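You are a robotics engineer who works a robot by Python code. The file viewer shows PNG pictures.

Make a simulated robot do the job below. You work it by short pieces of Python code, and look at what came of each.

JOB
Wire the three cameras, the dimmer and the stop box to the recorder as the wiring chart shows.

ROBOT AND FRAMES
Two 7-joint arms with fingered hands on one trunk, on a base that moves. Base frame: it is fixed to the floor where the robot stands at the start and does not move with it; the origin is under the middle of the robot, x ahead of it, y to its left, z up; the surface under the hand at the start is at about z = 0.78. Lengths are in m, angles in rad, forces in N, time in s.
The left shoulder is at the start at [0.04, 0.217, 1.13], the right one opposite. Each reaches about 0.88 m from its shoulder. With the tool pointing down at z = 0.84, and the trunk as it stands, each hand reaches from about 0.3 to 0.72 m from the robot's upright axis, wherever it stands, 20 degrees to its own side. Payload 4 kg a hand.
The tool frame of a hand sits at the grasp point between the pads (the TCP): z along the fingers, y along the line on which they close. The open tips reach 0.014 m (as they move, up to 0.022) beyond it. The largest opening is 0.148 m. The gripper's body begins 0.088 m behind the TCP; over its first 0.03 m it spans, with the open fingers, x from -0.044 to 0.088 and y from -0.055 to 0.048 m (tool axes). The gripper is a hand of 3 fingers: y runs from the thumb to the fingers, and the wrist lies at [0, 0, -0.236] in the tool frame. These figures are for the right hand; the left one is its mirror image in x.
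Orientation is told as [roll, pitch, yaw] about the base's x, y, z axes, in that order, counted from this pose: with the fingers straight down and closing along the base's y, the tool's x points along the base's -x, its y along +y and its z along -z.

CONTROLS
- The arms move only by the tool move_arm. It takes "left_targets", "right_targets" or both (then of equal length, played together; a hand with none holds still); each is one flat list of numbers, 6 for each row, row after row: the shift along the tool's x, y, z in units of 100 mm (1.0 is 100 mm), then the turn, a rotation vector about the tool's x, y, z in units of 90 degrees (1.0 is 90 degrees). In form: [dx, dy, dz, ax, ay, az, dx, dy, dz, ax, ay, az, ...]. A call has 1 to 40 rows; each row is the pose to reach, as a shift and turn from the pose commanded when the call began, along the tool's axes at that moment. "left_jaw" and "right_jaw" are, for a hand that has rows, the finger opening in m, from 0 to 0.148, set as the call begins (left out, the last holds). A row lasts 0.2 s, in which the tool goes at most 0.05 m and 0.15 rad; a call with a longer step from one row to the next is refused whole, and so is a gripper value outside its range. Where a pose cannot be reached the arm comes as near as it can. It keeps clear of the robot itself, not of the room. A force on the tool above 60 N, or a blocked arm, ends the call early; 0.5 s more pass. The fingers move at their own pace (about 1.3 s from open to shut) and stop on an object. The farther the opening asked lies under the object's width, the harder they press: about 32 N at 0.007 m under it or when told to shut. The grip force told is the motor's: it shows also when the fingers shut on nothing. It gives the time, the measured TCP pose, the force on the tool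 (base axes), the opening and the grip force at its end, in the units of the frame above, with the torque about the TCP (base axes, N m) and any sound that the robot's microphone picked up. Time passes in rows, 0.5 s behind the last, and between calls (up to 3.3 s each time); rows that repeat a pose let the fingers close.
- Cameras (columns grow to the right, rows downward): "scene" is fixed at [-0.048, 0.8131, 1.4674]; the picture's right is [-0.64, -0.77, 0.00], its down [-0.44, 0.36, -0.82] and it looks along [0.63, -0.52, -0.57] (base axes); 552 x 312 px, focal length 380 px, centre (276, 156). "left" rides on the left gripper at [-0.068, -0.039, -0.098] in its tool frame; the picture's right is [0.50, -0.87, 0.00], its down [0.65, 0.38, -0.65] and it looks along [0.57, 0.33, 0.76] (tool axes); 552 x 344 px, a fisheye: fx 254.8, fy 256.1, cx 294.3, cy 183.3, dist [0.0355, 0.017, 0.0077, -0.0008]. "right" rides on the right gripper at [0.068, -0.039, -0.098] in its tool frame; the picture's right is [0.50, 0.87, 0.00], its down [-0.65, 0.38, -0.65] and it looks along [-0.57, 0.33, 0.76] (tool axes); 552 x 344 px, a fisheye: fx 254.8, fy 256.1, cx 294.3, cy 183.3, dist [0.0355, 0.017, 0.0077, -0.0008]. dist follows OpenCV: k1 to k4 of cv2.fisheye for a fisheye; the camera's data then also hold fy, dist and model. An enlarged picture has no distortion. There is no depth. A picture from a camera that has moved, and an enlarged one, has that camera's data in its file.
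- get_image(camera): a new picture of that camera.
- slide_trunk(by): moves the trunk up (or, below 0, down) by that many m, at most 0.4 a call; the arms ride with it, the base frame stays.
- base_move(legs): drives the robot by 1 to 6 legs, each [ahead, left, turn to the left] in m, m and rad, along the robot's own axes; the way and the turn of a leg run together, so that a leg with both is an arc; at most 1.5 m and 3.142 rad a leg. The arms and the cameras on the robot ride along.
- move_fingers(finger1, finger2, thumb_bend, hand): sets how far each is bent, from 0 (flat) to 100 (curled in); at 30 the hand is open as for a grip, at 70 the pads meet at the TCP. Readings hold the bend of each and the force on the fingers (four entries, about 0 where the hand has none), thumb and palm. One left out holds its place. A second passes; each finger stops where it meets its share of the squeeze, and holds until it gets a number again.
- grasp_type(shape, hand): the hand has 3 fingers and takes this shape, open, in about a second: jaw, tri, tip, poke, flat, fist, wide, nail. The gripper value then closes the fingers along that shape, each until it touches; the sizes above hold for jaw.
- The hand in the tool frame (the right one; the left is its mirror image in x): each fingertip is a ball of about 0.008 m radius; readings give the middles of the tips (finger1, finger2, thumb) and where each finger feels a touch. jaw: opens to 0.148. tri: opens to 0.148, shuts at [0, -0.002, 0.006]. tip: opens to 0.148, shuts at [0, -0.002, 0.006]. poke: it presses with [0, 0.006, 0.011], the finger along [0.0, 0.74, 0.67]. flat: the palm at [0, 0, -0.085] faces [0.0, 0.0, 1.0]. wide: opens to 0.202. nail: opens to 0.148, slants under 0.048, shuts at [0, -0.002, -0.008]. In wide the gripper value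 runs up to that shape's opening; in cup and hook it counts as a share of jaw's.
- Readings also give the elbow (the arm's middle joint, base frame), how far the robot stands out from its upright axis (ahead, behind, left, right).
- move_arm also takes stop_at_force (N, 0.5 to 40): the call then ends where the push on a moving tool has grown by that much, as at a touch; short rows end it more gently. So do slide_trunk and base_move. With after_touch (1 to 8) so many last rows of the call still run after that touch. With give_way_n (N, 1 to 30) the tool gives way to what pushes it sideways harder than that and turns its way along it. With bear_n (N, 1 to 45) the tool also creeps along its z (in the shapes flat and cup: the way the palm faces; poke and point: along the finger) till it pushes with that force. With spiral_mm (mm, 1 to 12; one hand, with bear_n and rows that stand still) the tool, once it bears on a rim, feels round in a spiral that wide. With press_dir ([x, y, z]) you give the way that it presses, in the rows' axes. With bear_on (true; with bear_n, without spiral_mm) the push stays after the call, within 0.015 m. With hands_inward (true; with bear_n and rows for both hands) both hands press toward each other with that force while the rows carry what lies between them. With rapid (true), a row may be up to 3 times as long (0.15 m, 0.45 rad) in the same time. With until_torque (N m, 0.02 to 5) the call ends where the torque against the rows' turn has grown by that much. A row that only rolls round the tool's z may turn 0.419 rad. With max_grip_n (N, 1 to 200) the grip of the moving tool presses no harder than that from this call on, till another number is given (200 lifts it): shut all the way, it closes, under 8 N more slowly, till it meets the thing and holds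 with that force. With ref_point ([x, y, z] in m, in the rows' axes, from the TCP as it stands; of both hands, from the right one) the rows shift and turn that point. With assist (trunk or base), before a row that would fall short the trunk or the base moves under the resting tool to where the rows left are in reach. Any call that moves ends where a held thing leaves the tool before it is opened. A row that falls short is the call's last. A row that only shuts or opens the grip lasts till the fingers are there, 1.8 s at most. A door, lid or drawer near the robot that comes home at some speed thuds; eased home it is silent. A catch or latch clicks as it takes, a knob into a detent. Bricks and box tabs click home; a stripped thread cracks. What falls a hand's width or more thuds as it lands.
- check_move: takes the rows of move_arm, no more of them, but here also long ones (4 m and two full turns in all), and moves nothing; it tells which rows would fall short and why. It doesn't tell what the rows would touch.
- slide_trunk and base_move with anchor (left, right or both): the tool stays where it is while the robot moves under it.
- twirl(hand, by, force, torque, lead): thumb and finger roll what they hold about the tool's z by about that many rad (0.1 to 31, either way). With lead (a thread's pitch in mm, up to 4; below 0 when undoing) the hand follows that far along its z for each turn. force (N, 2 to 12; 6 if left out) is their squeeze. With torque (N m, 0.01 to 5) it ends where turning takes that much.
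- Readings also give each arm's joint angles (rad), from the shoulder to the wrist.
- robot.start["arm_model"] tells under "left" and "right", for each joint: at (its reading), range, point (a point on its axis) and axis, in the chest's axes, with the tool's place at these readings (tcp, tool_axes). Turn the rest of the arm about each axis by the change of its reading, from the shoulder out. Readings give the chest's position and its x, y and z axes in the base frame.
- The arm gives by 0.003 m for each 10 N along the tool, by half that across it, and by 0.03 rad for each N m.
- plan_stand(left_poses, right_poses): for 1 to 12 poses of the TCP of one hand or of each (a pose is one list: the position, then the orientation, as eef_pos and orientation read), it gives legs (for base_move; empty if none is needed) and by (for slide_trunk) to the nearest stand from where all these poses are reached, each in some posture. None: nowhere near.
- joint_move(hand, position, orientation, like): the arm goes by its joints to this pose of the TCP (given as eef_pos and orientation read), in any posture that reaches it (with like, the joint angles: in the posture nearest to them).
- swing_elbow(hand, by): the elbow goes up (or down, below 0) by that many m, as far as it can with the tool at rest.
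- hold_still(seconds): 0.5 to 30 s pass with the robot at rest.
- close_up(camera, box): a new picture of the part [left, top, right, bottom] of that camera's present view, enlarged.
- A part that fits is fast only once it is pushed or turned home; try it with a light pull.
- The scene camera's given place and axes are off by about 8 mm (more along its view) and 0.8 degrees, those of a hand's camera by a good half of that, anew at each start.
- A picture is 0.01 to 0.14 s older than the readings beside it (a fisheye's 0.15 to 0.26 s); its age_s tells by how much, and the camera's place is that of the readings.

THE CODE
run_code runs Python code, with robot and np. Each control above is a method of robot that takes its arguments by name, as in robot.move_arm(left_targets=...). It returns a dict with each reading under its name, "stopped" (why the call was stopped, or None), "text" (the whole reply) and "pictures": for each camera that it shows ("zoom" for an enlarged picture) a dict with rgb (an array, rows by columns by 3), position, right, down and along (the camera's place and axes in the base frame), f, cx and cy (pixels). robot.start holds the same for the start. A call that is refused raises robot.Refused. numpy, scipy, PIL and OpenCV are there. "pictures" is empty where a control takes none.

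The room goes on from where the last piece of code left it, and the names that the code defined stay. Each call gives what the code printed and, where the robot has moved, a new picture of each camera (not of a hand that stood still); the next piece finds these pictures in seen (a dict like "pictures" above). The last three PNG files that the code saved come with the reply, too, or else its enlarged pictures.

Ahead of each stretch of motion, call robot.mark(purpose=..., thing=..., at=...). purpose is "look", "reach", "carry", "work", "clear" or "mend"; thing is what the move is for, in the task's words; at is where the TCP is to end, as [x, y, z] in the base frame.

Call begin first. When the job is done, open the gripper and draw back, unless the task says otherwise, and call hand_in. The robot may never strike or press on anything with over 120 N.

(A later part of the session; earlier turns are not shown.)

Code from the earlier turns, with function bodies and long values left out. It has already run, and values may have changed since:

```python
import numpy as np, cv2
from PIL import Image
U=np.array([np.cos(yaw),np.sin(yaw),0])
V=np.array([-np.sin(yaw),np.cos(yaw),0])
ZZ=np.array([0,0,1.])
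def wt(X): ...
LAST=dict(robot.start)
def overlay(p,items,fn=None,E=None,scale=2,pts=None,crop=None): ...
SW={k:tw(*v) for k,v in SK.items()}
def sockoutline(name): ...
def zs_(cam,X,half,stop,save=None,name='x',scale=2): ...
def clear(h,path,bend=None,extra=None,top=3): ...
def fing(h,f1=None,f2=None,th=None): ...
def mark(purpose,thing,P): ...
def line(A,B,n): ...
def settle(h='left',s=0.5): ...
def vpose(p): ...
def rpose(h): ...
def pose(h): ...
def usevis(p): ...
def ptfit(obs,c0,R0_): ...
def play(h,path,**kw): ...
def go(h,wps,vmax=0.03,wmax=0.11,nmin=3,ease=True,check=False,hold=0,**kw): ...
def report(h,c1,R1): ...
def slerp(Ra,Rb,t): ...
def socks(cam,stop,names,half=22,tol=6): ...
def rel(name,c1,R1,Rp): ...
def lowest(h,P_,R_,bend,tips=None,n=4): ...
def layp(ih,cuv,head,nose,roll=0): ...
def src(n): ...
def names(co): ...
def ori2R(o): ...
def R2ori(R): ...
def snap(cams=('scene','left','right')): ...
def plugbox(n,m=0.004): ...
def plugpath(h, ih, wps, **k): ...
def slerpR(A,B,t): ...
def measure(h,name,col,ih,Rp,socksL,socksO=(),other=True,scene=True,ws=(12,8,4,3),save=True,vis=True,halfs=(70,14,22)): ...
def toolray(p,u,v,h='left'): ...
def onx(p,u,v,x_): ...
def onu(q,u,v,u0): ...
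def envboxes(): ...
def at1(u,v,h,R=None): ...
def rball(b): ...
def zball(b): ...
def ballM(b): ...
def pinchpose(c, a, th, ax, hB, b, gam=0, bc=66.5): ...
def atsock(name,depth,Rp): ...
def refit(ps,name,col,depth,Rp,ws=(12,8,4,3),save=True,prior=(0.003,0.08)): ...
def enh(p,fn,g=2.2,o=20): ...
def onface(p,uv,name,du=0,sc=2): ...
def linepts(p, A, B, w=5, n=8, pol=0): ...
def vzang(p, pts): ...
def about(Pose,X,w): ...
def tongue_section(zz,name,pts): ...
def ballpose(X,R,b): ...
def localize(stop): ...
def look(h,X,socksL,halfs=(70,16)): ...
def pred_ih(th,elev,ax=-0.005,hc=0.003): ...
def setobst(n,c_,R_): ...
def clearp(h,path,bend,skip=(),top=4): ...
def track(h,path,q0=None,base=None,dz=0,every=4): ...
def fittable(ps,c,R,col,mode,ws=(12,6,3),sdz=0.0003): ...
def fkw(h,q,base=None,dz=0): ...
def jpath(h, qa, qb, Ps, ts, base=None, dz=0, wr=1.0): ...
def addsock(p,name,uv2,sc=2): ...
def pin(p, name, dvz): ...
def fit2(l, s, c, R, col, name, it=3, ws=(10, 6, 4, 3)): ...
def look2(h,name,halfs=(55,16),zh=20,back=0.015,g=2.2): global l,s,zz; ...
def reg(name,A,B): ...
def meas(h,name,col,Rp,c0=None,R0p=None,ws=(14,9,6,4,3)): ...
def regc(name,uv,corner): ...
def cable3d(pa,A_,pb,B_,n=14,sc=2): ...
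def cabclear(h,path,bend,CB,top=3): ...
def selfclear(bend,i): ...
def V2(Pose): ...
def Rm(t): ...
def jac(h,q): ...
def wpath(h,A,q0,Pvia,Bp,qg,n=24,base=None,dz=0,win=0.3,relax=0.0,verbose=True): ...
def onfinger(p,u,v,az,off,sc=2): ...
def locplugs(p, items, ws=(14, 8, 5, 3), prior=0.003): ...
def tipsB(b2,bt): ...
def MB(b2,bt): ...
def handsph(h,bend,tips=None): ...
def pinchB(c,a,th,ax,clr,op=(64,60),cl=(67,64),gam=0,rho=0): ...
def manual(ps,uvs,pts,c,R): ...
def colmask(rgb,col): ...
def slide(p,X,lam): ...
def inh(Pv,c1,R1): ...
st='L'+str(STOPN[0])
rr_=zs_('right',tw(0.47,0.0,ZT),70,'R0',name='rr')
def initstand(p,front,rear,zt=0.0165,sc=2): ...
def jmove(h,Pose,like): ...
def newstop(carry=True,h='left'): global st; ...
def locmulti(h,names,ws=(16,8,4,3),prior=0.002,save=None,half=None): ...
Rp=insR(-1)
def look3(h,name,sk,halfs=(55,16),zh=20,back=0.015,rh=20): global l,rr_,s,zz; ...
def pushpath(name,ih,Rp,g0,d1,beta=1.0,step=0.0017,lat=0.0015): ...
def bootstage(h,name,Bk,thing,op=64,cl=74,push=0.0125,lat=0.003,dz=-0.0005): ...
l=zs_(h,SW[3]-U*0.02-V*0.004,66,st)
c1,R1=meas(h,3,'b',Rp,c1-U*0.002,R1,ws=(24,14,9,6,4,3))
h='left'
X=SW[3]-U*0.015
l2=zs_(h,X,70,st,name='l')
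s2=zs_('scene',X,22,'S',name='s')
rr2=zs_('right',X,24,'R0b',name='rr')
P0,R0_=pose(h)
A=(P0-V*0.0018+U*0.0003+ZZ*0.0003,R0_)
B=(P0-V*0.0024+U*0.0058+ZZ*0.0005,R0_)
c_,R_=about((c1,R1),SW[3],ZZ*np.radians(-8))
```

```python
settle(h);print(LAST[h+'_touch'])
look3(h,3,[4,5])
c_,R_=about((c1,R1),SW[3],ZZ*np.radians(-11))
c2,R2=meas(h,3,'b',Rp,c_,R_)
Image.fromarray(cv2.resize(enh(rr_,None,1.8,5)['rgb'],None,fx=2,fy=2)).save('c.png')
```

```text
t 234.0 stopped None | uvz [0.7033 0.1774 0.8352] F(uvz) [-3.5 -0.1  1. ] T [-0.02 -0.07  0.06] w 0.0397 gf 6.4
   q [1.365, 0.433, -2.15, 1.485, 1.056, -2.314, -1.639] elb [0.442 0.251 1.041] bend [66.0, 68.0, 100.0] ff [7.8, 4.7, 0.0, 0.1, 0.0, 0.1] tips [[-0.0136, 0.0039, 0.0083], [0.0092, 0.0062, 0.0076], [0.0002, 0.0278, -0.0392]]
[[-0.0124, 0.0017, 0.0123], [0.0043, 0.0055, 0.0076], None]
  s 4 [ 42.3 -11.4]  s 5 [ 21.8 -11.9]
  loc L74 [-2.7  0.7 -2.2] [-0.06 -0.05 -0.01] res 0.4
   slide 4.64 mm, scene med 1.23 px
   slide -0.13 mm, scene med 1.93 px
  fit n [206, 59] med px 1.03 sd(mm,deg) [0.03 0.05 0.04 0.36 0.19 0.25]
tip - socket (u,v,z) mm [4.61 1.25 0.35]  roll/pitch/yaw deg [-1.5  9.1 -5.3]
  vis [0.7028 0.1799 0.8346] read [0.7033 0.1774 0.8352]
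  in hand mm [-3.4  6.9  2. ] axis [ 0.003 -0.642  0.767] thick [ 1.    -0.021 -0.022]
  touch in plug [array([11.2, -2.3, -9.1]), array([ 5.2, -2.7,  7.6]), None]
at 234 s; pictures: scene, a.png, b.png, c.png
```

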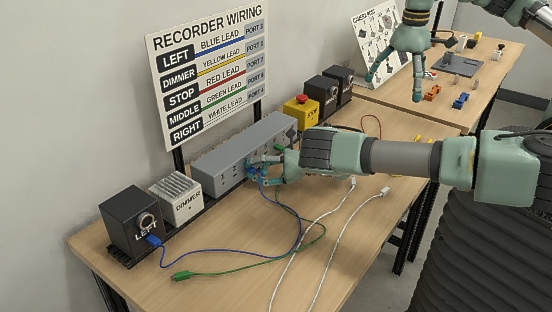

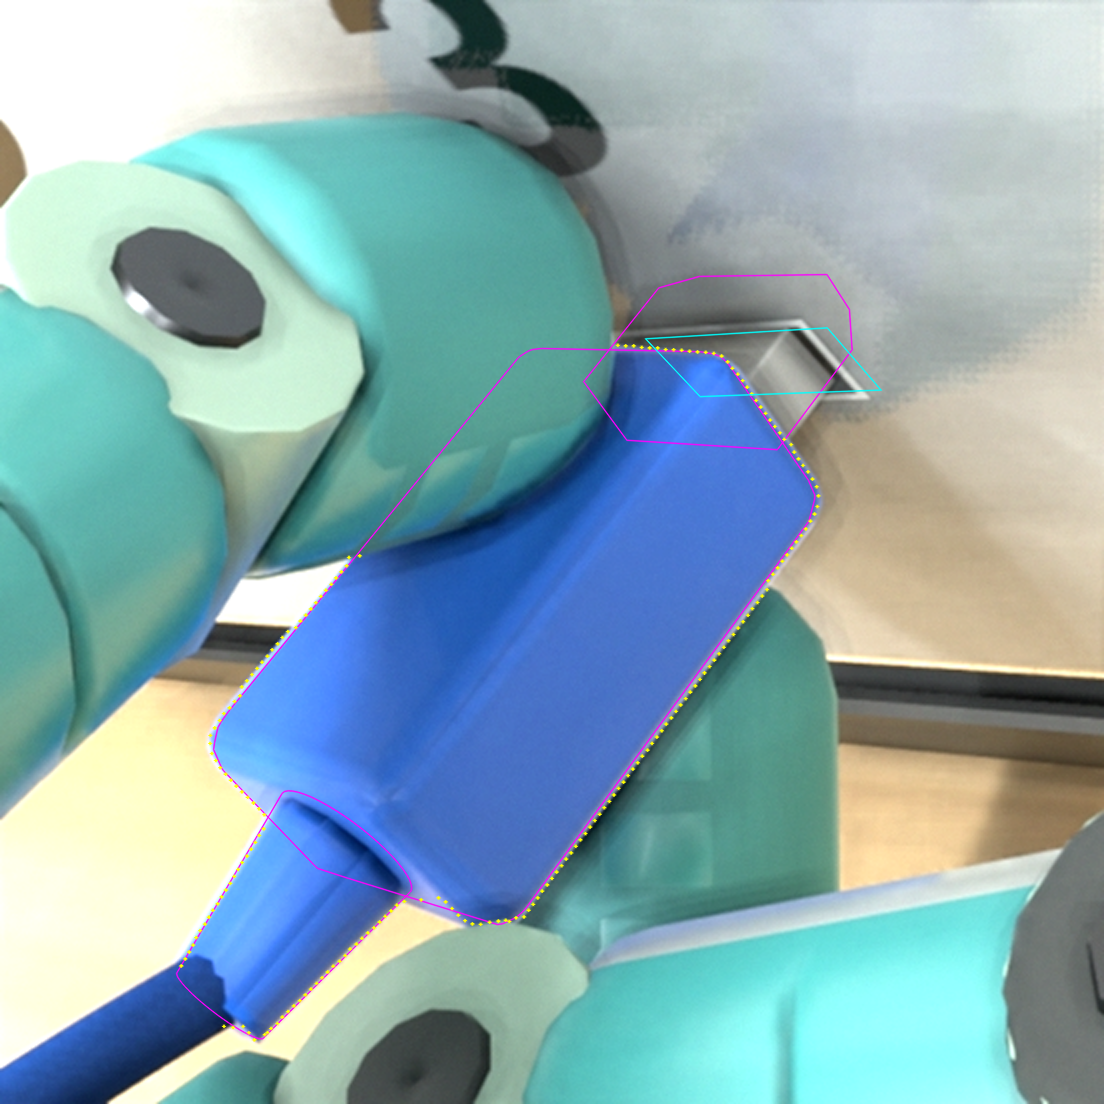

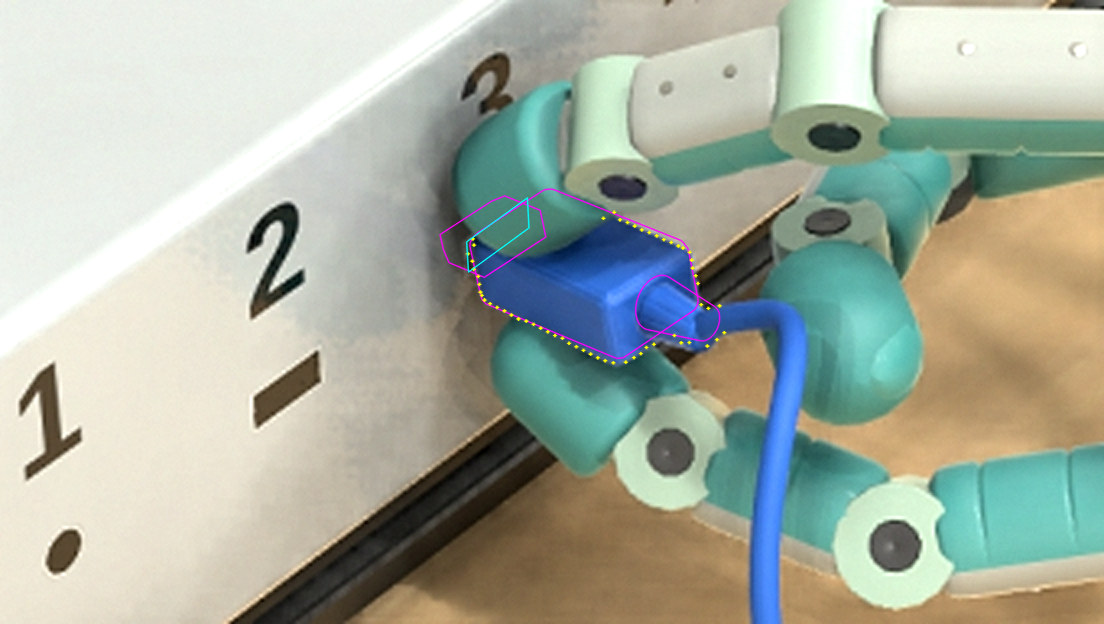

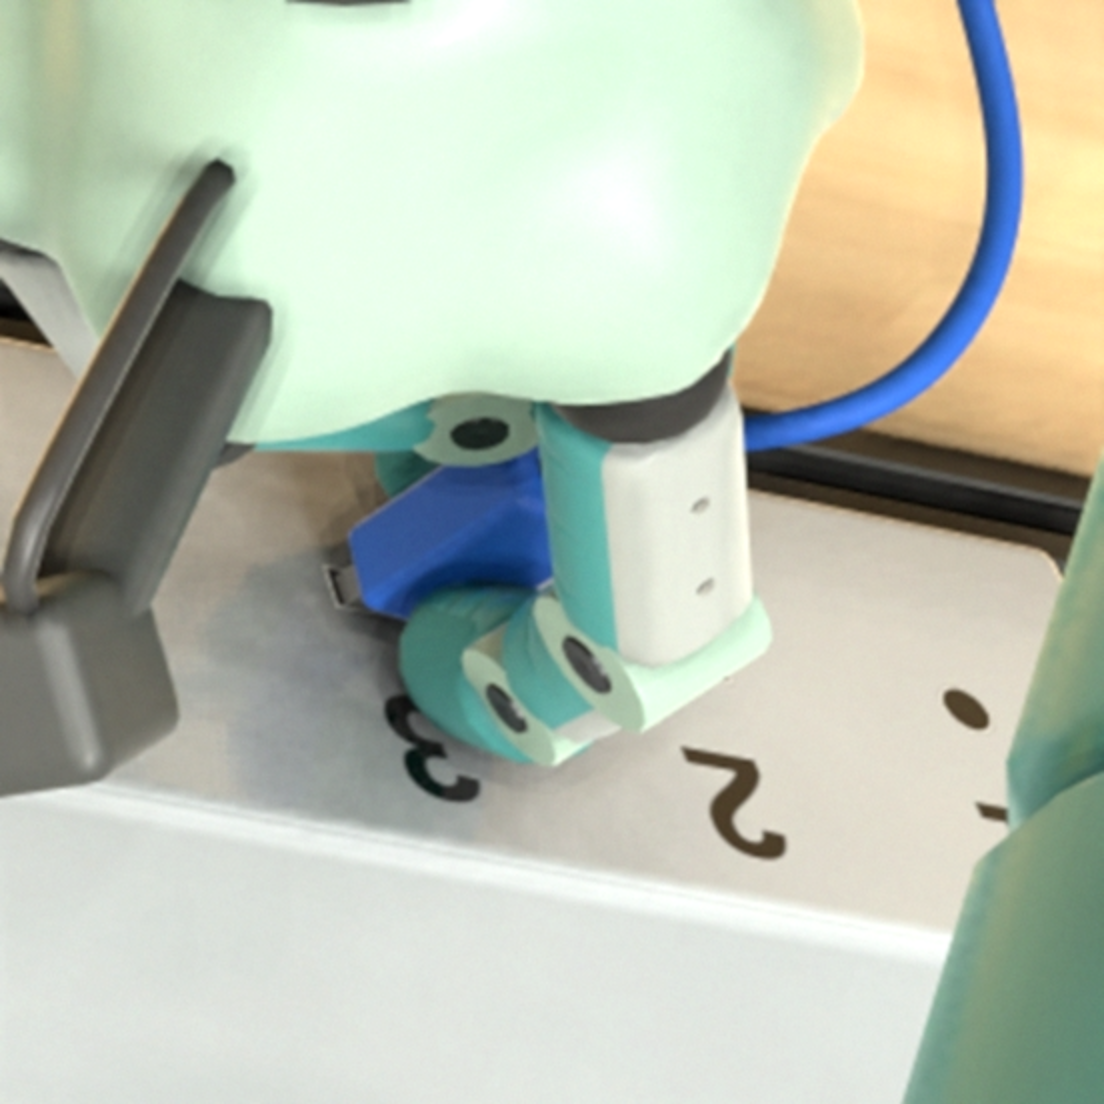

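```python
mark('mend','blue plug in port 3',rpose(h)[0])
fing(h,63.5,63.5);print(LAST[h+'_touch'])
look3(h,3,[4,5])
c_,R_=about((c2,R2),SW[3],V*np.radians(-8))
c3,R3=meas(h,3,'b',Rp,c_,R_)
Image.fromarray(cv2.resize(enh(rr_,None,1.8,5)['rgb'],None,fx=2,fy=2)).save('c.png')
```

```text
t 235.4 stopped None | uvz [0.7043 0.1754 0.8364] F(uvz) [-3.7 -0.4  2.2] T [ 0.03 -0.01  0.09] w 0.0394 gf 1.6
   q [1.365, 0.431, -2.15, 1.482, 1.054, -2.313, -1.642] elb [0.442 0.251 1.046] bend [64.0, 63.0, 99.0] ff [3.4, 0.0, 0.1, 0.1, 0.1, 0.0] tips [[-0.0125, 0.0081, 0.0108], [0.0166, 0.011, 0.0063], [0.0008, 0.0287, -0.0375]]
[[-0.0129, 0.0056, 0.0166], None, None]
  s 4 [6.9 9.5]  s 5 [-7.8 13.7]
  loc L75 [-0.6 -0.3 -1.1] [ 0.01 -0.02 -0.04] res 0.2
   slide 3.55 mm, scene med 2.41 px
   slide 0.01 mm, scene med 2.57 px
  fit n [179, 59] med px 0.64 sd(mm,deg) [0.04 0.06 0.05 0.22 0.19 0.22]
tip - socket (u,v,z) mm [ 5.34  1.66 -0.8 ]  roll/pitch/yaw deg [-1.5  2.2 -4.5]
  vis [0.7046 0.1793 0.8342] read [0.7043 0.1754 0.8364]
  in hand mm [0.4 7.8 1.8] axis [-0.117 -0.625  0.772] thick [ 0.993 -0.098  0.072]
  touch in plug [array([ 14.4,  -7.2, -11.9]), None, None]
at 236 s; pictures: scene, a.png, b.png, c.png
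```

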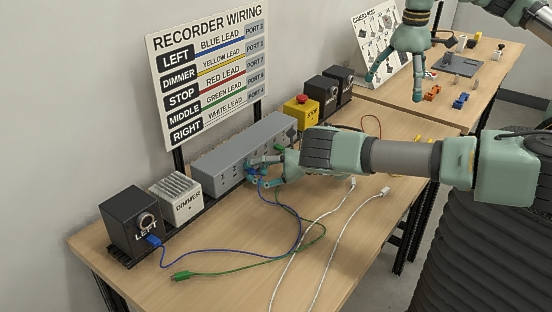

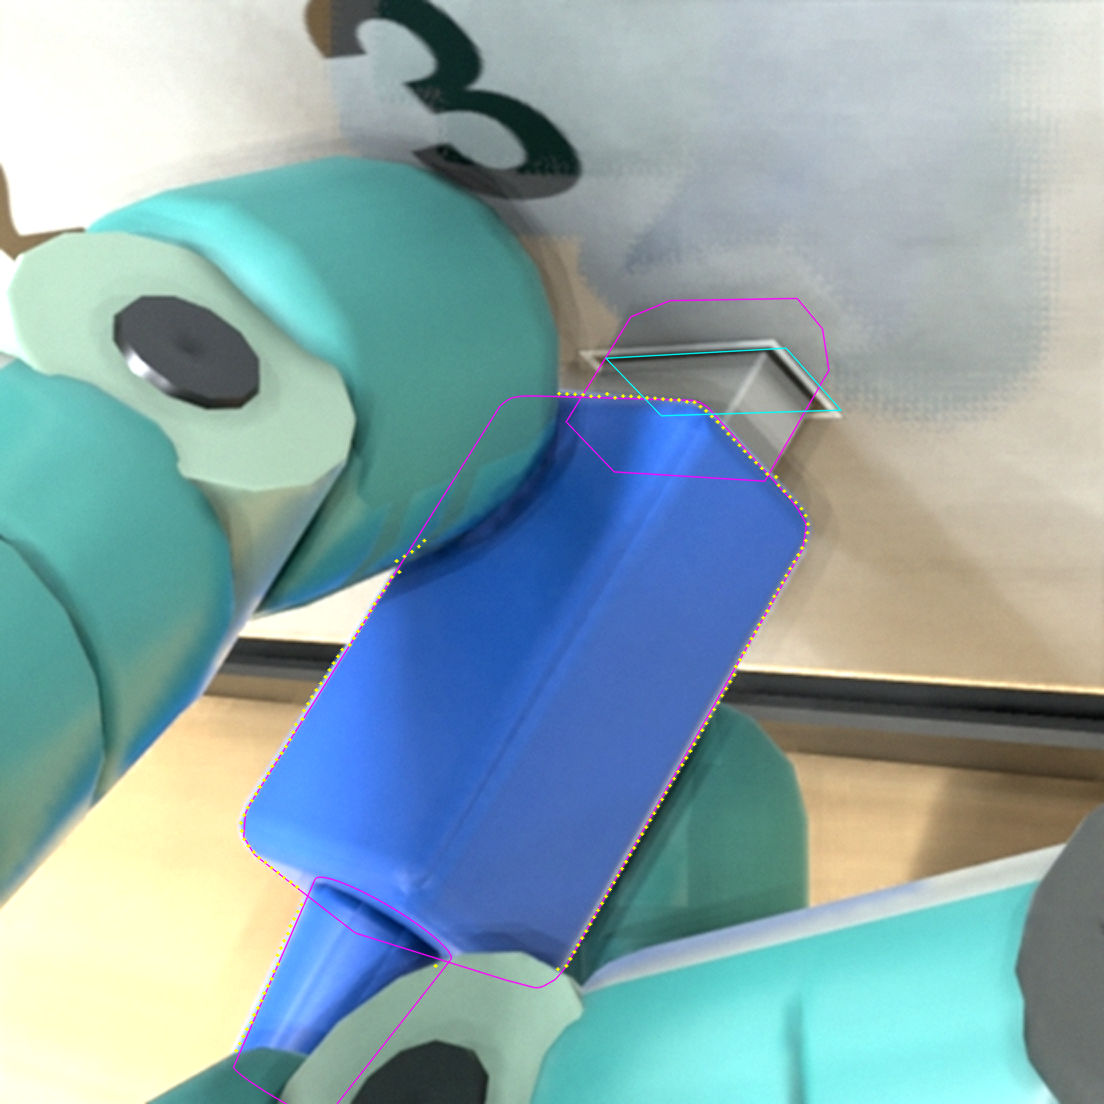

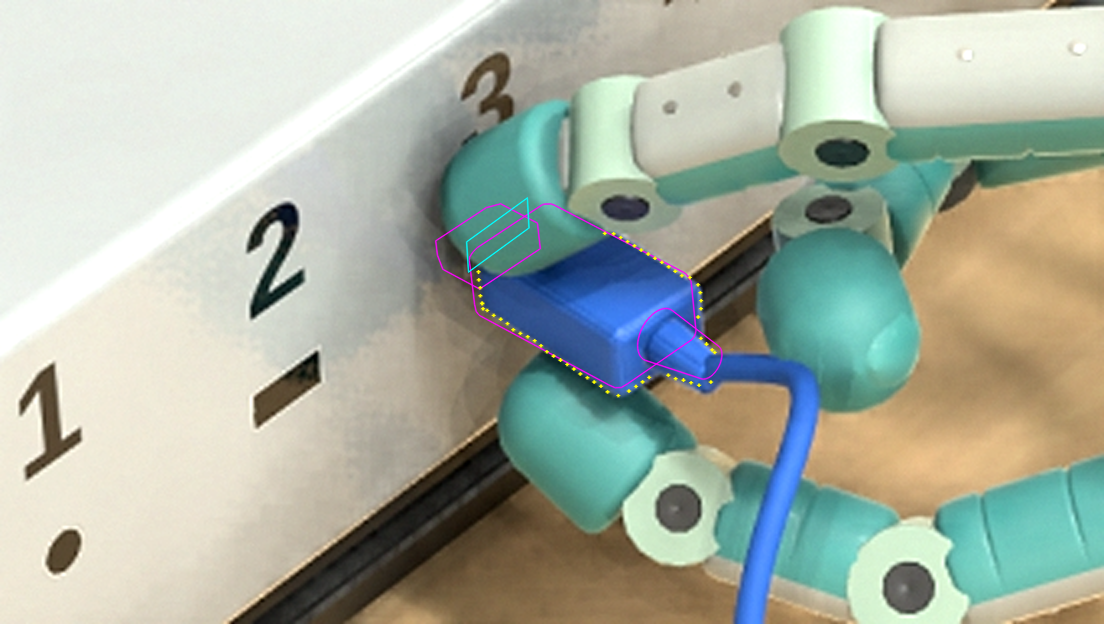

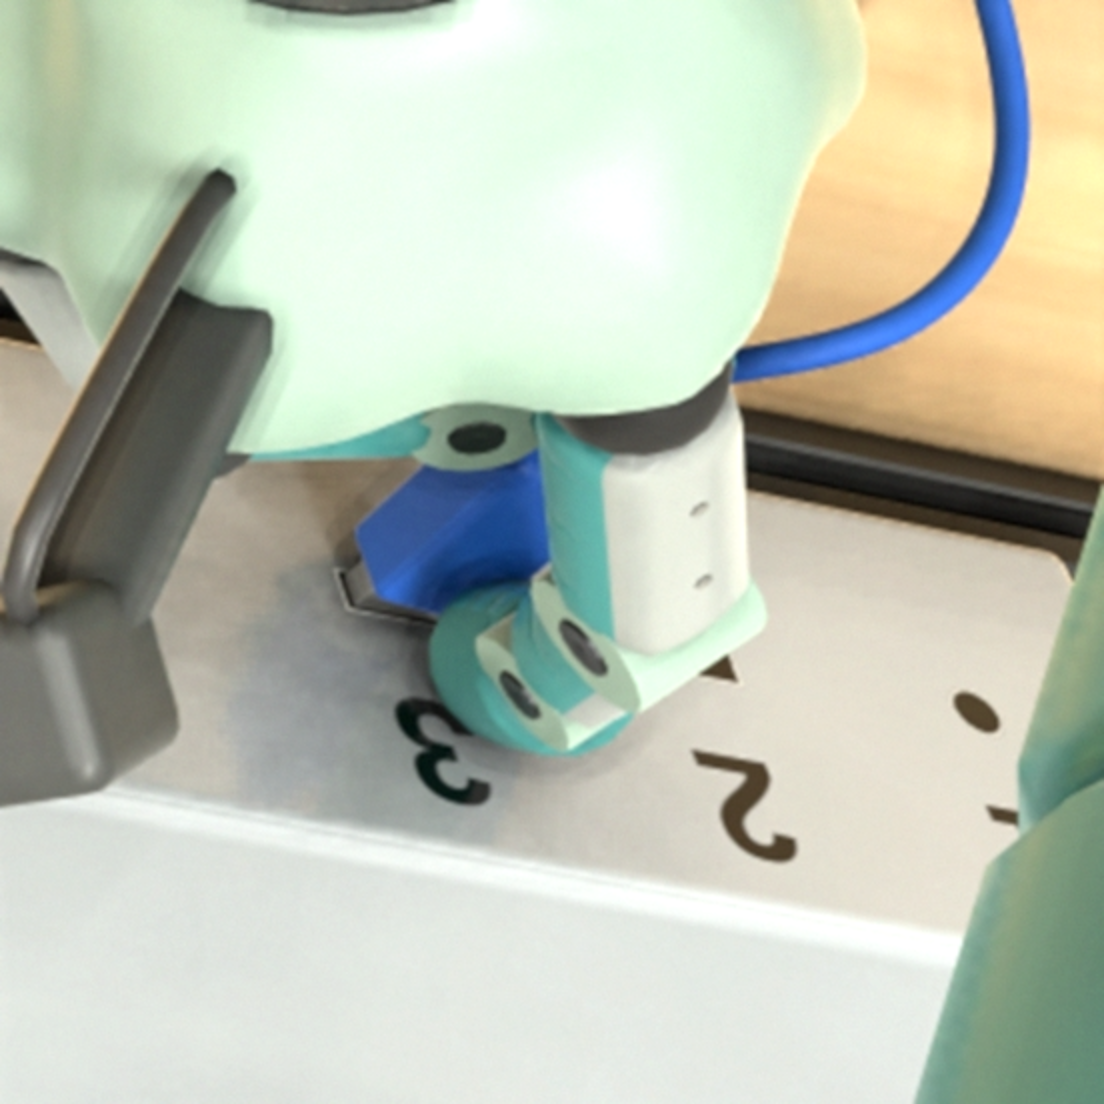

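```python
usevis(l)
Rh=pose(h)[1]
Xb=c3-R3[:,0]*(0.0147+0.008)-V*0.0005
Bk=ballpose(Xb,Rh,70)
print(wt(Xb),wt(Bk[0]),wt(Rh[:,0]),wt(Rh[:,1]),wt(Rh[:,2]))
clear(h,[Bk],[63.5,63.5,100])
mark('reach','boot of blue plug in port 3',Bk[0])
r=go(h,[Bk],vmax=0.012)
look3(h,3,[4,5],halfs=(70,18))
c4,R4=meas(h,3,'b',Rp,c3,R3)
Pv=vpose(l);M=Pv[0]+Pv[1]@ballM(70);print('ball mid in plug',(R4.T@(M-c4)*1000).round(1))
Image.fromarray(cv2.resize(enh(rr_,None,1.8,5)['rgb'],None,fx=2,fy=2)).save('c.png')
```

```text
visual-read tcp mm [ 0.3  4.  -2.2] [ 0.08 -0.1   0.03]
[0.679  0.1881 0.8352] [0.6763 0.1814 0.8355] [-0.1535  0.0144 -0.9881] [-0.558   0.8239  0.0987] [ 0.8155  0.5665 -0.1184]
   clearance mm: [('table', np.float64(11.5), 'f2pip', 0), ('rec', np.float64(33.3), 'f1tip', 0), ('rail', np.float64(47.0), 'f2tip', 0)]
t 236.9 stopped None | uvz [0.6772 0.1792 0.8371] F(uvz) [-0.4  0.7  0.7] T [-0.   -0.02  0.01] w 0.0396 gf 0.4
   q [1.333, 0.476, -2.098, 1.6, 1.133, -2.498, -1.527] elb [0.437 0.269 1.037] bend [66.0, 63.0, 100.0] ff [0.5, 0.0, 0.1, 0.0, 0.0, 0.0] tips [[-0.01, 0.0049, 0.0092], [0.0166, 0.011, 0.0063], [0.0008, 0.0287, -0.0375]]
   > left joints allow a turn about the tool's z of: [1.571, -6.283]
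   err mm(uvz) [ 1.2  1.8 -0.7] deg [ 0.29  0.11 -0.04] rows 3
  s 4 [16.  19.6]  s 5 [24.3 20.2]
  loc L76 [-0.5 -1.1  0.6] [ 0.04 -0.06 -0.05] res 0.1
   slide 0.90 mm, scene med 0.70 px
   slide 0.01 mm, scene med 0.71 px
  fit n [144, 57] med px 0.39 sd(mm,deg) [0.04 0.04 0.04 0.34 0.15 0.17]
tip - socket (u,v,z) mm [ 4.7  -0.37  0.42]  roll/pitch/yaw deg [-1.7 -4.1 -7.3]
  vis [0.6785 0.1799 0.8354] read [0.6772 0.1792 0.8371]
  in hand mm [-1.1 -7.9 22.1] axis [-0.228 -0.648  0.727] thick [ 0.974 -0.164  0.159]
  touch in plug [array([-13.9,  -1.2,  -5.4]), None, None]
ball mid in plug [-19.6   1.9  -3.5]
at 237 s; pictures: scene, left, a.png, b.png, c.png
```

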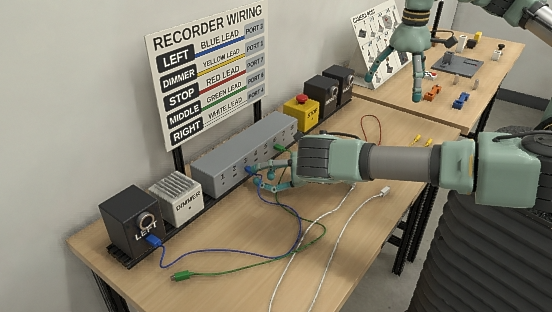

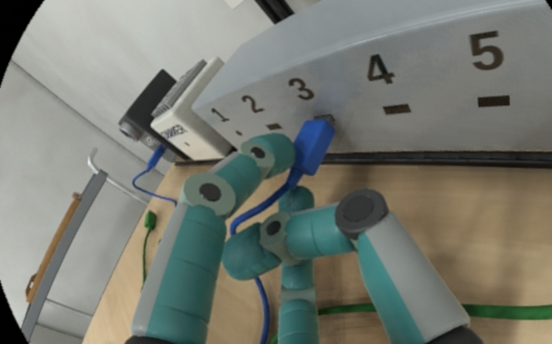

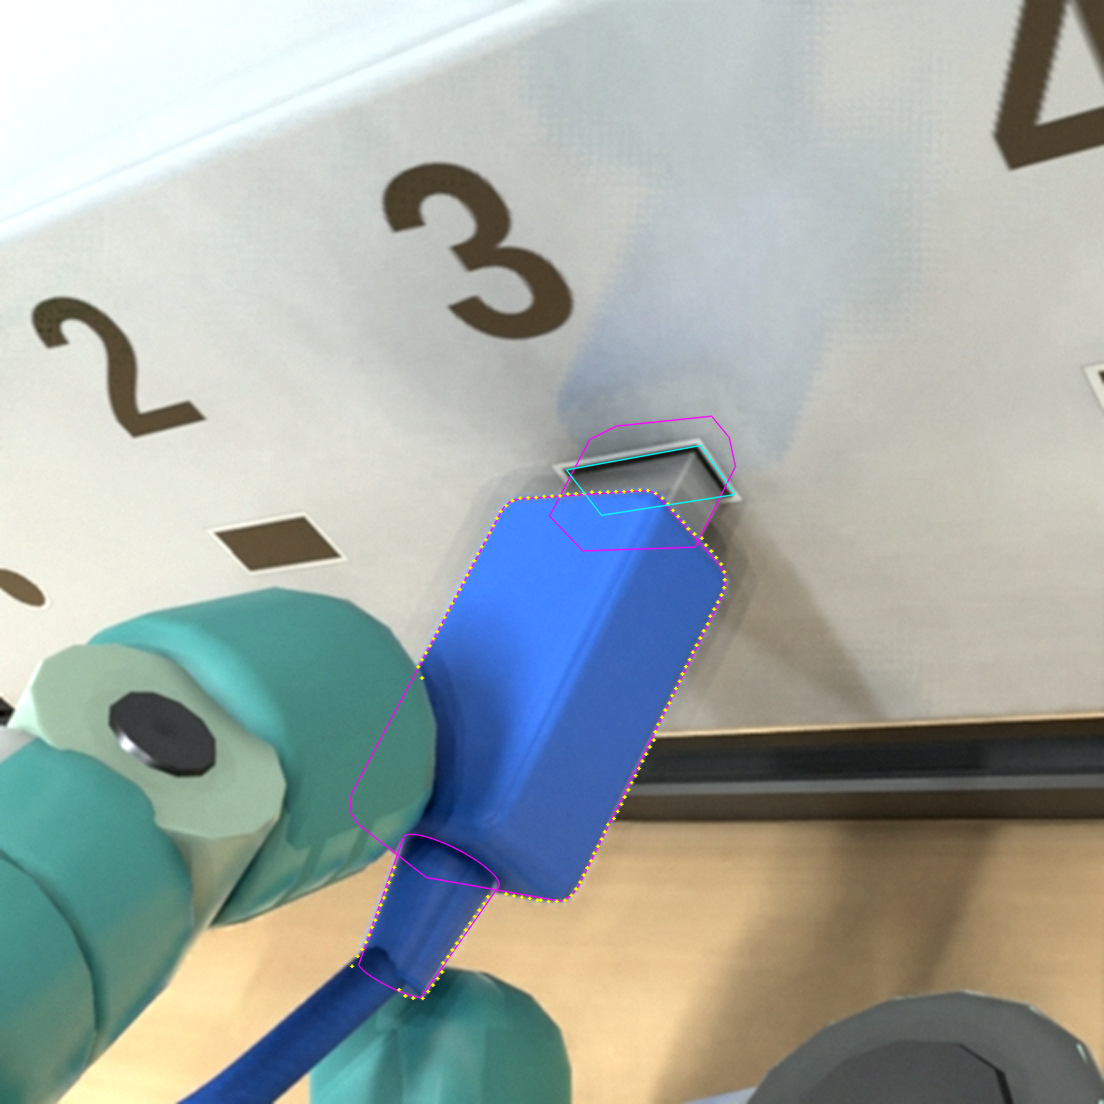

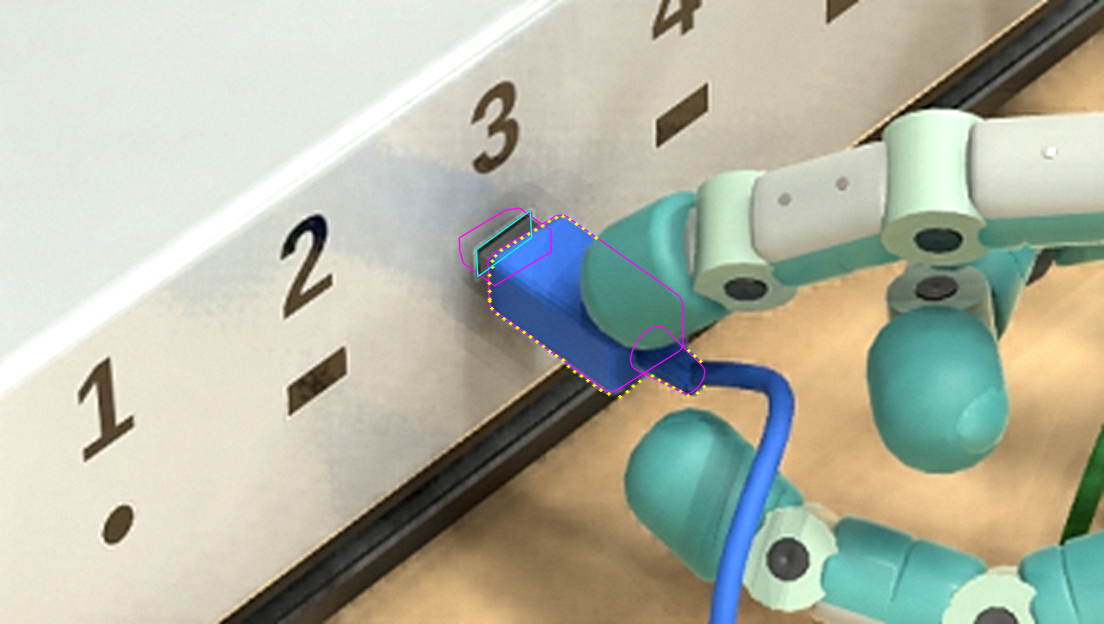

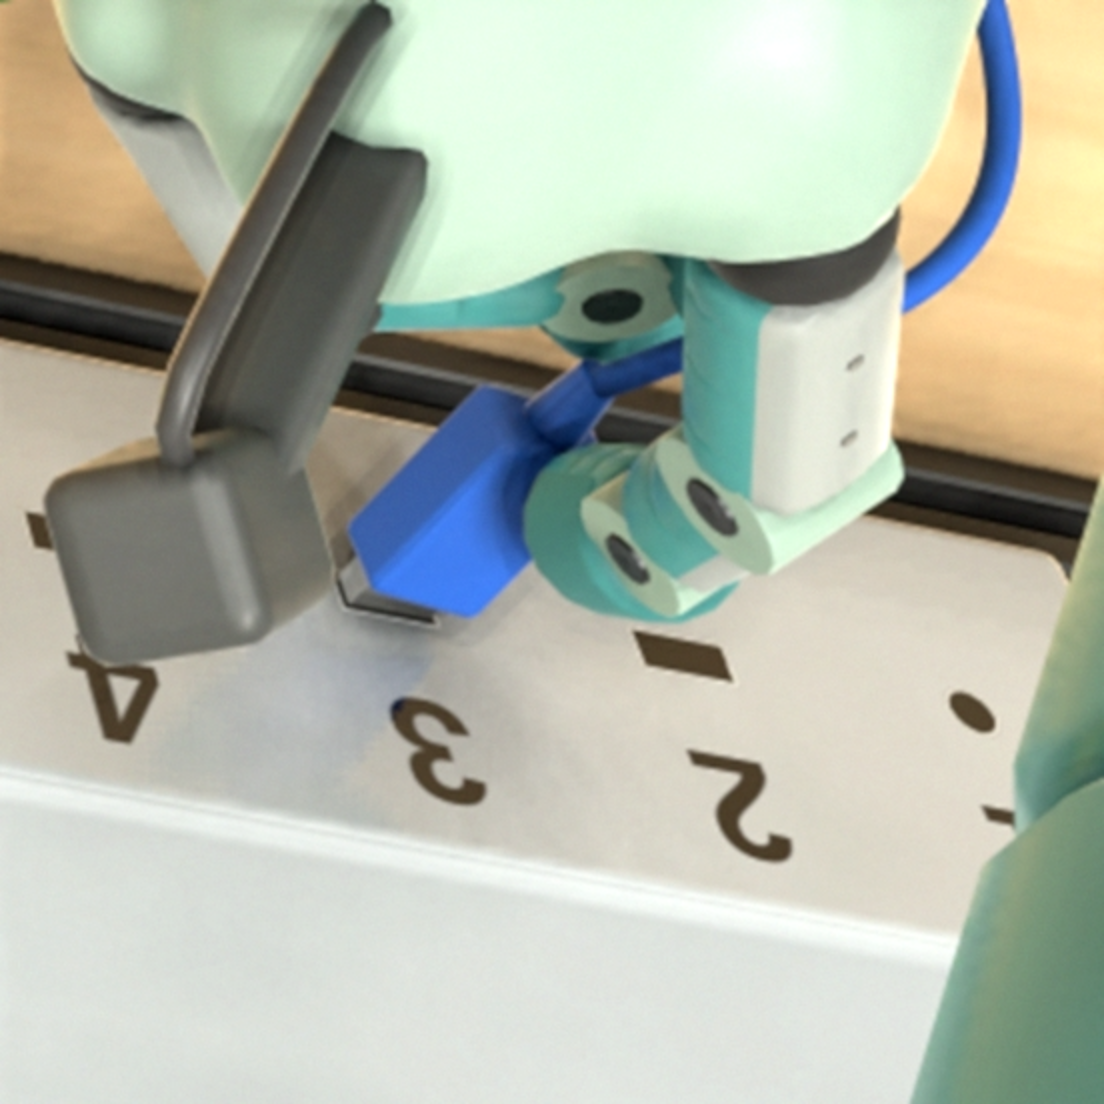

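```python
usevis(l)
Rh=pose(h)[1]
Xb=c4-R4[:,0]*(0.0147+0.0085)-V*0.0003;Xb[2]=SW[3][2]+0.0002
Bk=ballpose(Xb,Rh,70)
print(wt(Xb),wt(Bk[0]-pose(h)[0])*1000)
r=play(h,line(pose(h),Bk,2))
r=fing(h,74,74);print(LAST[h+'_touch'])
look3(h,3,[4,5],halfs=(70,18))
c5,R5=meas(h,3,'b',Rp,c4,R4)
Pv=vpose(l);M=Pv[0]+Pv[1]@ballM(70);print('ball mid in plug',(R5.T@(M-c5)*1000).round(1))
Image.fromarray(cv2.resize(enh(rr_,None,1.8,5)['rgb'],None,fx=2,fy=2)).save('c.png')
```

```text
visual-read tcp mm [ 1.3  0.7 -1.7] [-0.11  0.02  0.05]
[0.6782 0.1885 0.8344] [-3.0387  1.9477 -0.5686]
t 237.8 stopped None | uvz [0.6734 0.182  0.8358] F(uvz) [ 1.3 -0.5 -0.1] T [-0.02 -0.03 -0.01] w 0.0393 gf 0.3
   q [1.326, 0.483, -2.094, 1.613, 1.14, -2.519, -1.513] elb [0.432 0.266 1.032] bend [67.0, 63.0, 100.0] ff [0.1, 0.1, 0.0, 0.0, 0.0, 0.1] tips [[-0.01, 0.0049, 0.0092], [0.0166, 0.011, 0.0063], [0.0002, 0.0284, -0.0376]]
   > left joints allow a turn about the tool's z of: [1.571, -6.283]
   err mm(uvz) [-0.8  0.9 -0.7] deg [-0.   -0.03  0.04] rows 2
t 239.1 stopped None | uvz [0.6728 0.1818 0.8358] F(uvz) [-1.5  0.6 -0.7] T [-0.   -0.02 -0.04] w 0.0333 gf 0.0
   q [1.325, 0.483, -2.094, 1.614, 1.141, -2.52, -1.511] elb [0.432 0.266 1.032] bend [71.0, 75.0, 100.0] ff [0.0, 0.1, 0.1, 0.1, 0.1, 0.0] tips [[-0.0034, 0.0048, 0.0031], [0.0012, -0.0041, -0.0009], [0.0001, 0.0288, -0.0389]]
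[[-0.0031, 0.0029, 0.012], None, None]
  s 4 [ 18.5 -11.3]  s 5 [ 13.1 -10.9]
  loc L77 [-1.1  0.7 -0.5] [-0.03 -0.05  0.01] res 0.3
   slide -0.84 mm, scene med 0.62 px
   slide 0.67 mm, scene med 0.52 px
   slide 0.52 mm, scene med 0.40 px
  fit n [151, 54] med px 0.33 sd(mm,deg) [0.05 0.04 0.03 0.21 0.12 0.15]
tip - socket (u,v,z) mm [3.57 0.78 0.19]  roll/pitch/yaw deg [ 0.5  9.5 12.3]
  vis [0.6737 0.1817 0.834 ] read [0.6728 0.1818 0.8358]
  in hand mm [ -8.6 -16.9  19.8] axis [ 0.011 -0.379  0.925] thick [ 1.    -0.012 -0.017]
  touch in plug [array([-14.6, -15.5,   5.4]), None, None]
ball mid in plug [-20.6 -14.3   8.6]
at 240 s; pictures: scene, left, a.png, b.png, c.png
```

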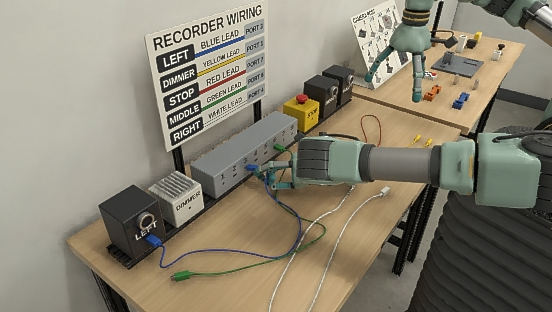

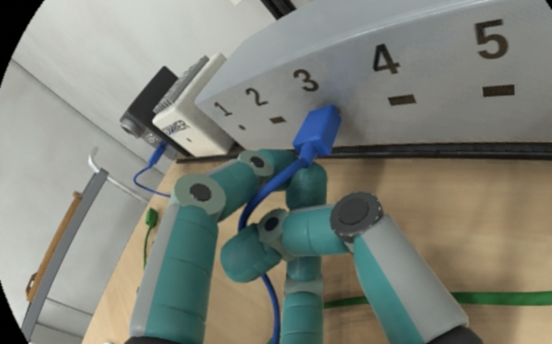

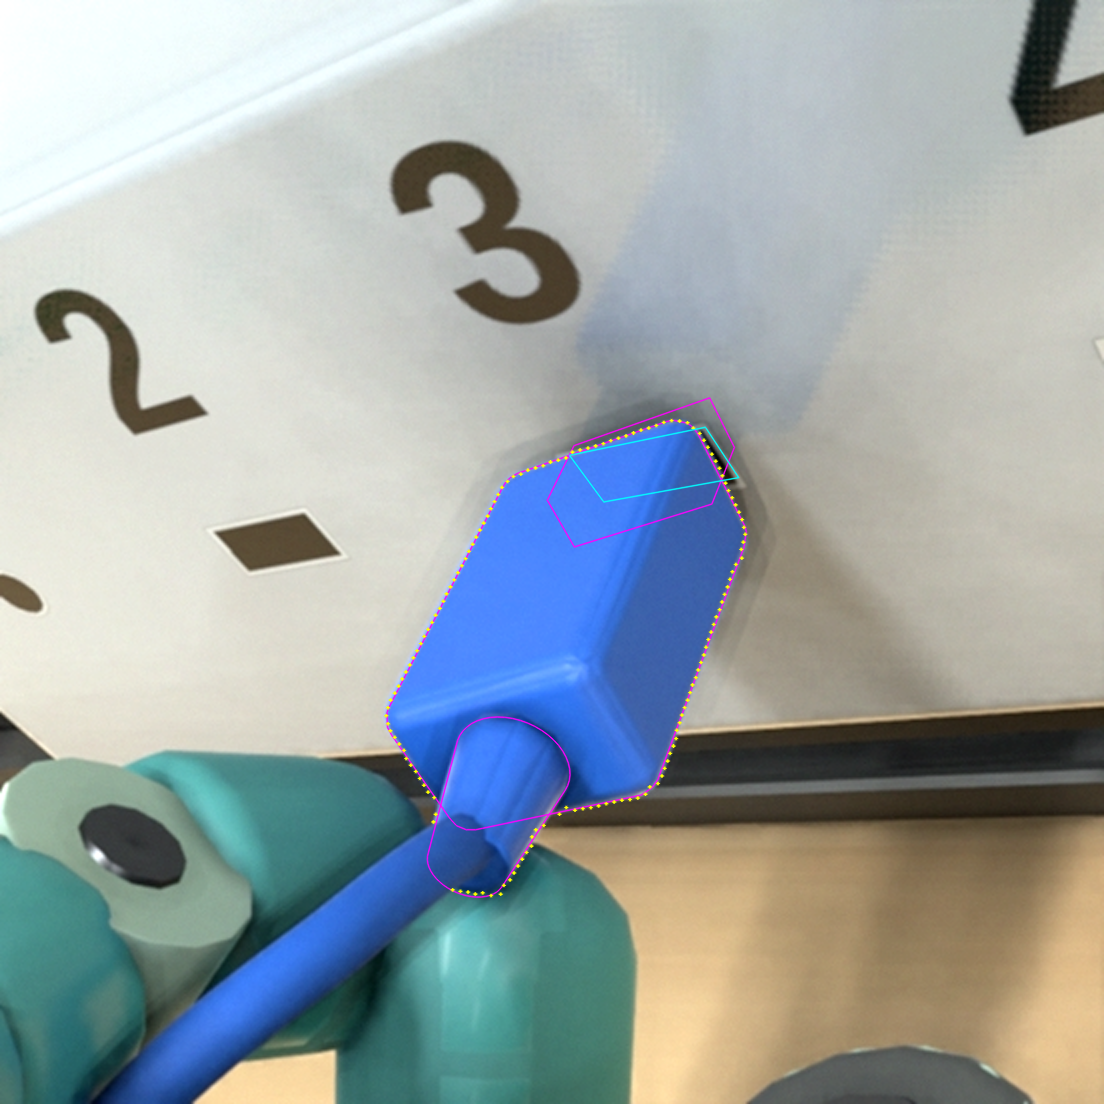

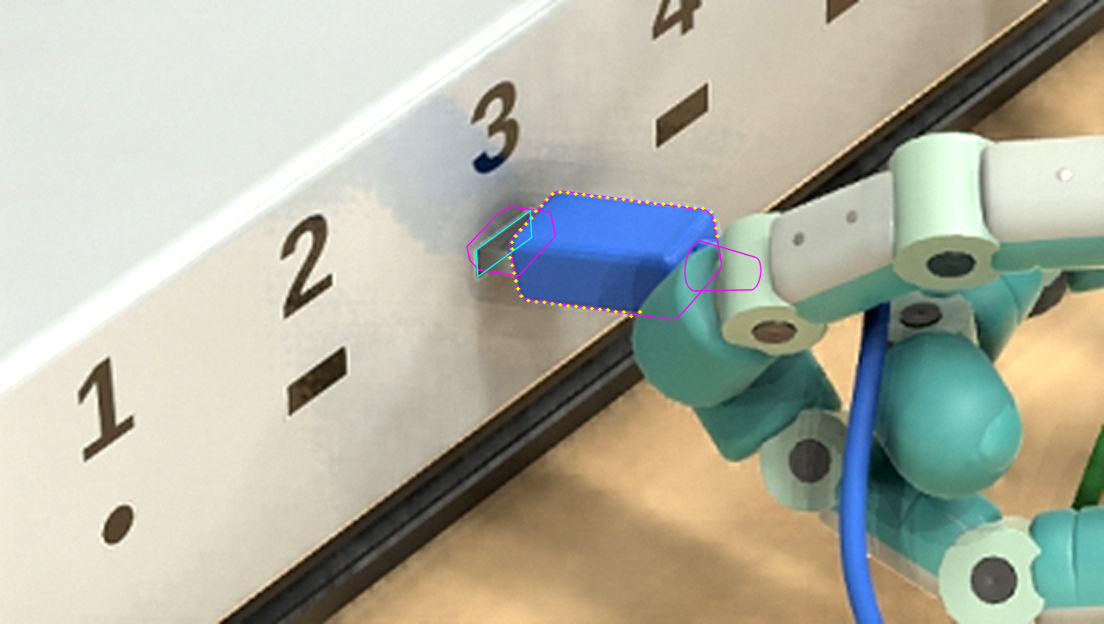

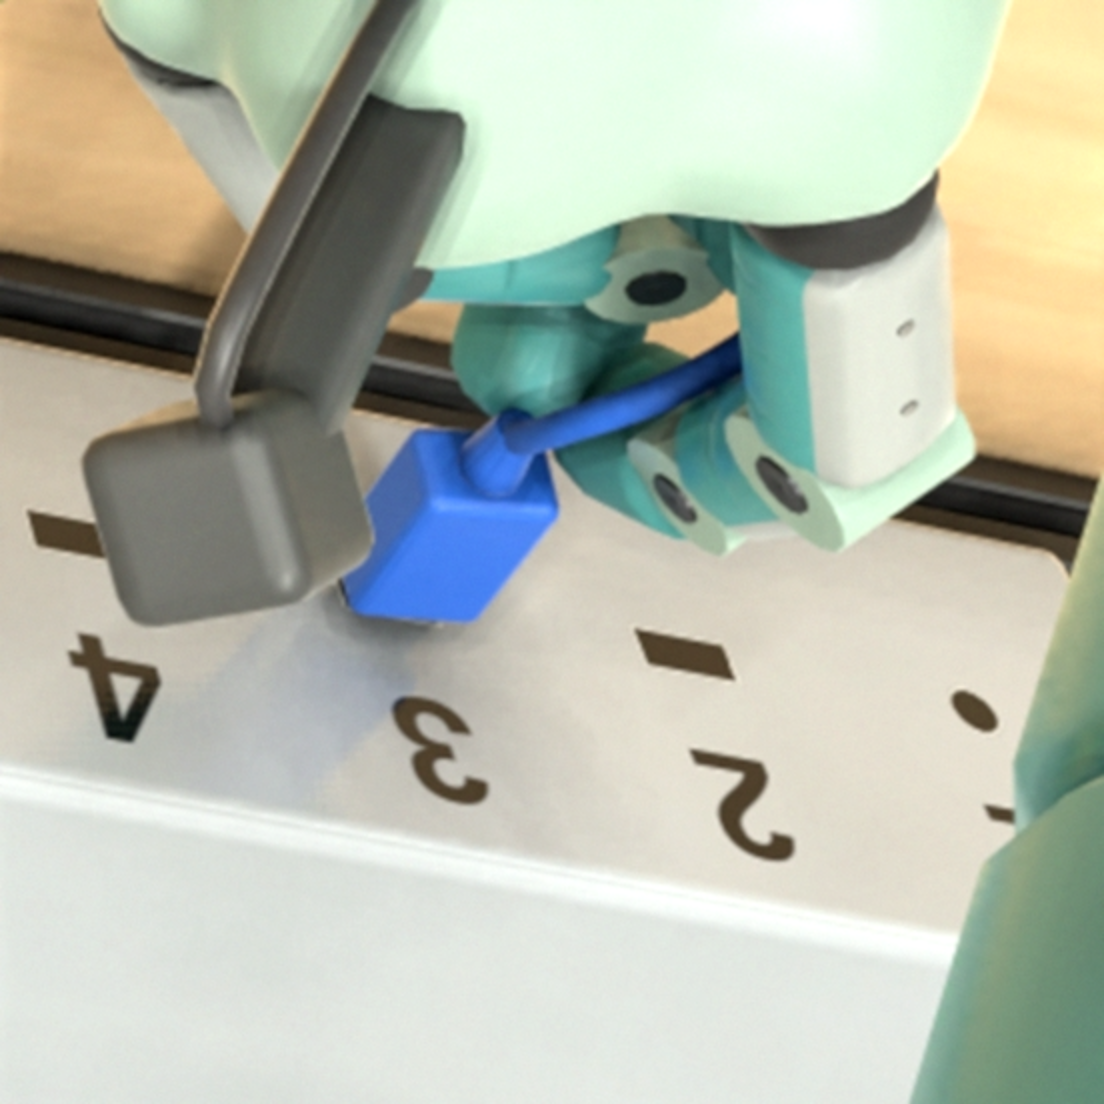

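```python
mark('mend','blue plug in port 3',rpose(h)[0])
fing(h,62.5,62.5);print(LAST[h+'_touch'])
look3(h,3,[4,5],halfs=(70,18))
c_,R_=about((c4,R4),SW[3],ZZ*np.radians(5))
c6,R6=meas(h,3,'b',Rp,c_,R_)
Image.fromarray(cv2.resize(enh(rr_,None,1.8,5)['rgb'],None,fx=2,fy=2)).save('c.png')
```

```text
t 241.5 stopped None | uvz [0.6734 0.1821 0.8358] F(uvz) [-0.5 -1.1 -0.6] T [ 0.    0.   -0.05] w 0.0372 gf 0.0
   q [1.326, 0.483, -2.094, 1.613, 1.14, -2.519, -1.511] elb [0.432 0.266 1.032] bend [62.0, 62.0, 100.0] ff [0.1, 0.1, 0.1, 0.0, 0.0, 0.0] tips [[-0.0208, 0.0117, 0.0056], [0.0202, 0.0112, 0.0049], [0.0004, 0.0289, -0.0397]]
[[-0.0031, 0.0029, 0.012], None, None]
  s 4 [19.9 -8.1]  s 5 [15.6 -9.8]
  loc L78 [-1.1  0.6 -0.4] [ 0.02 -0.08  0.06] res 0.3
   slide 3.49 mm, scene med 0.92 px
   slide -0.03 mm, scene med 0.94 px
  fit n [126, 37] med px 0.65 sd(mm,deg) [0.09 0.06 0.05 0.36 0.26 0.36]
tip - socket (u,v,z) mm [ 3.75 -0.65  0.96]  roll/pitch/yaw deg [-2.8  5.   6.9]
  vis [0.6761 0.1838 0.8324] read [0.6734 0.1821 0.8358]
  in hand mm [ -8.7 -16.4  16.7] axis [-0.066 -0.463  0.884] thick [ 0.995 -0.096  0.024]
  touch in plug [array([-13.4, -15.2,   3.7]), None, None]
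at 242 s; pictures: scene, left, a.png, b.png, c.png
```

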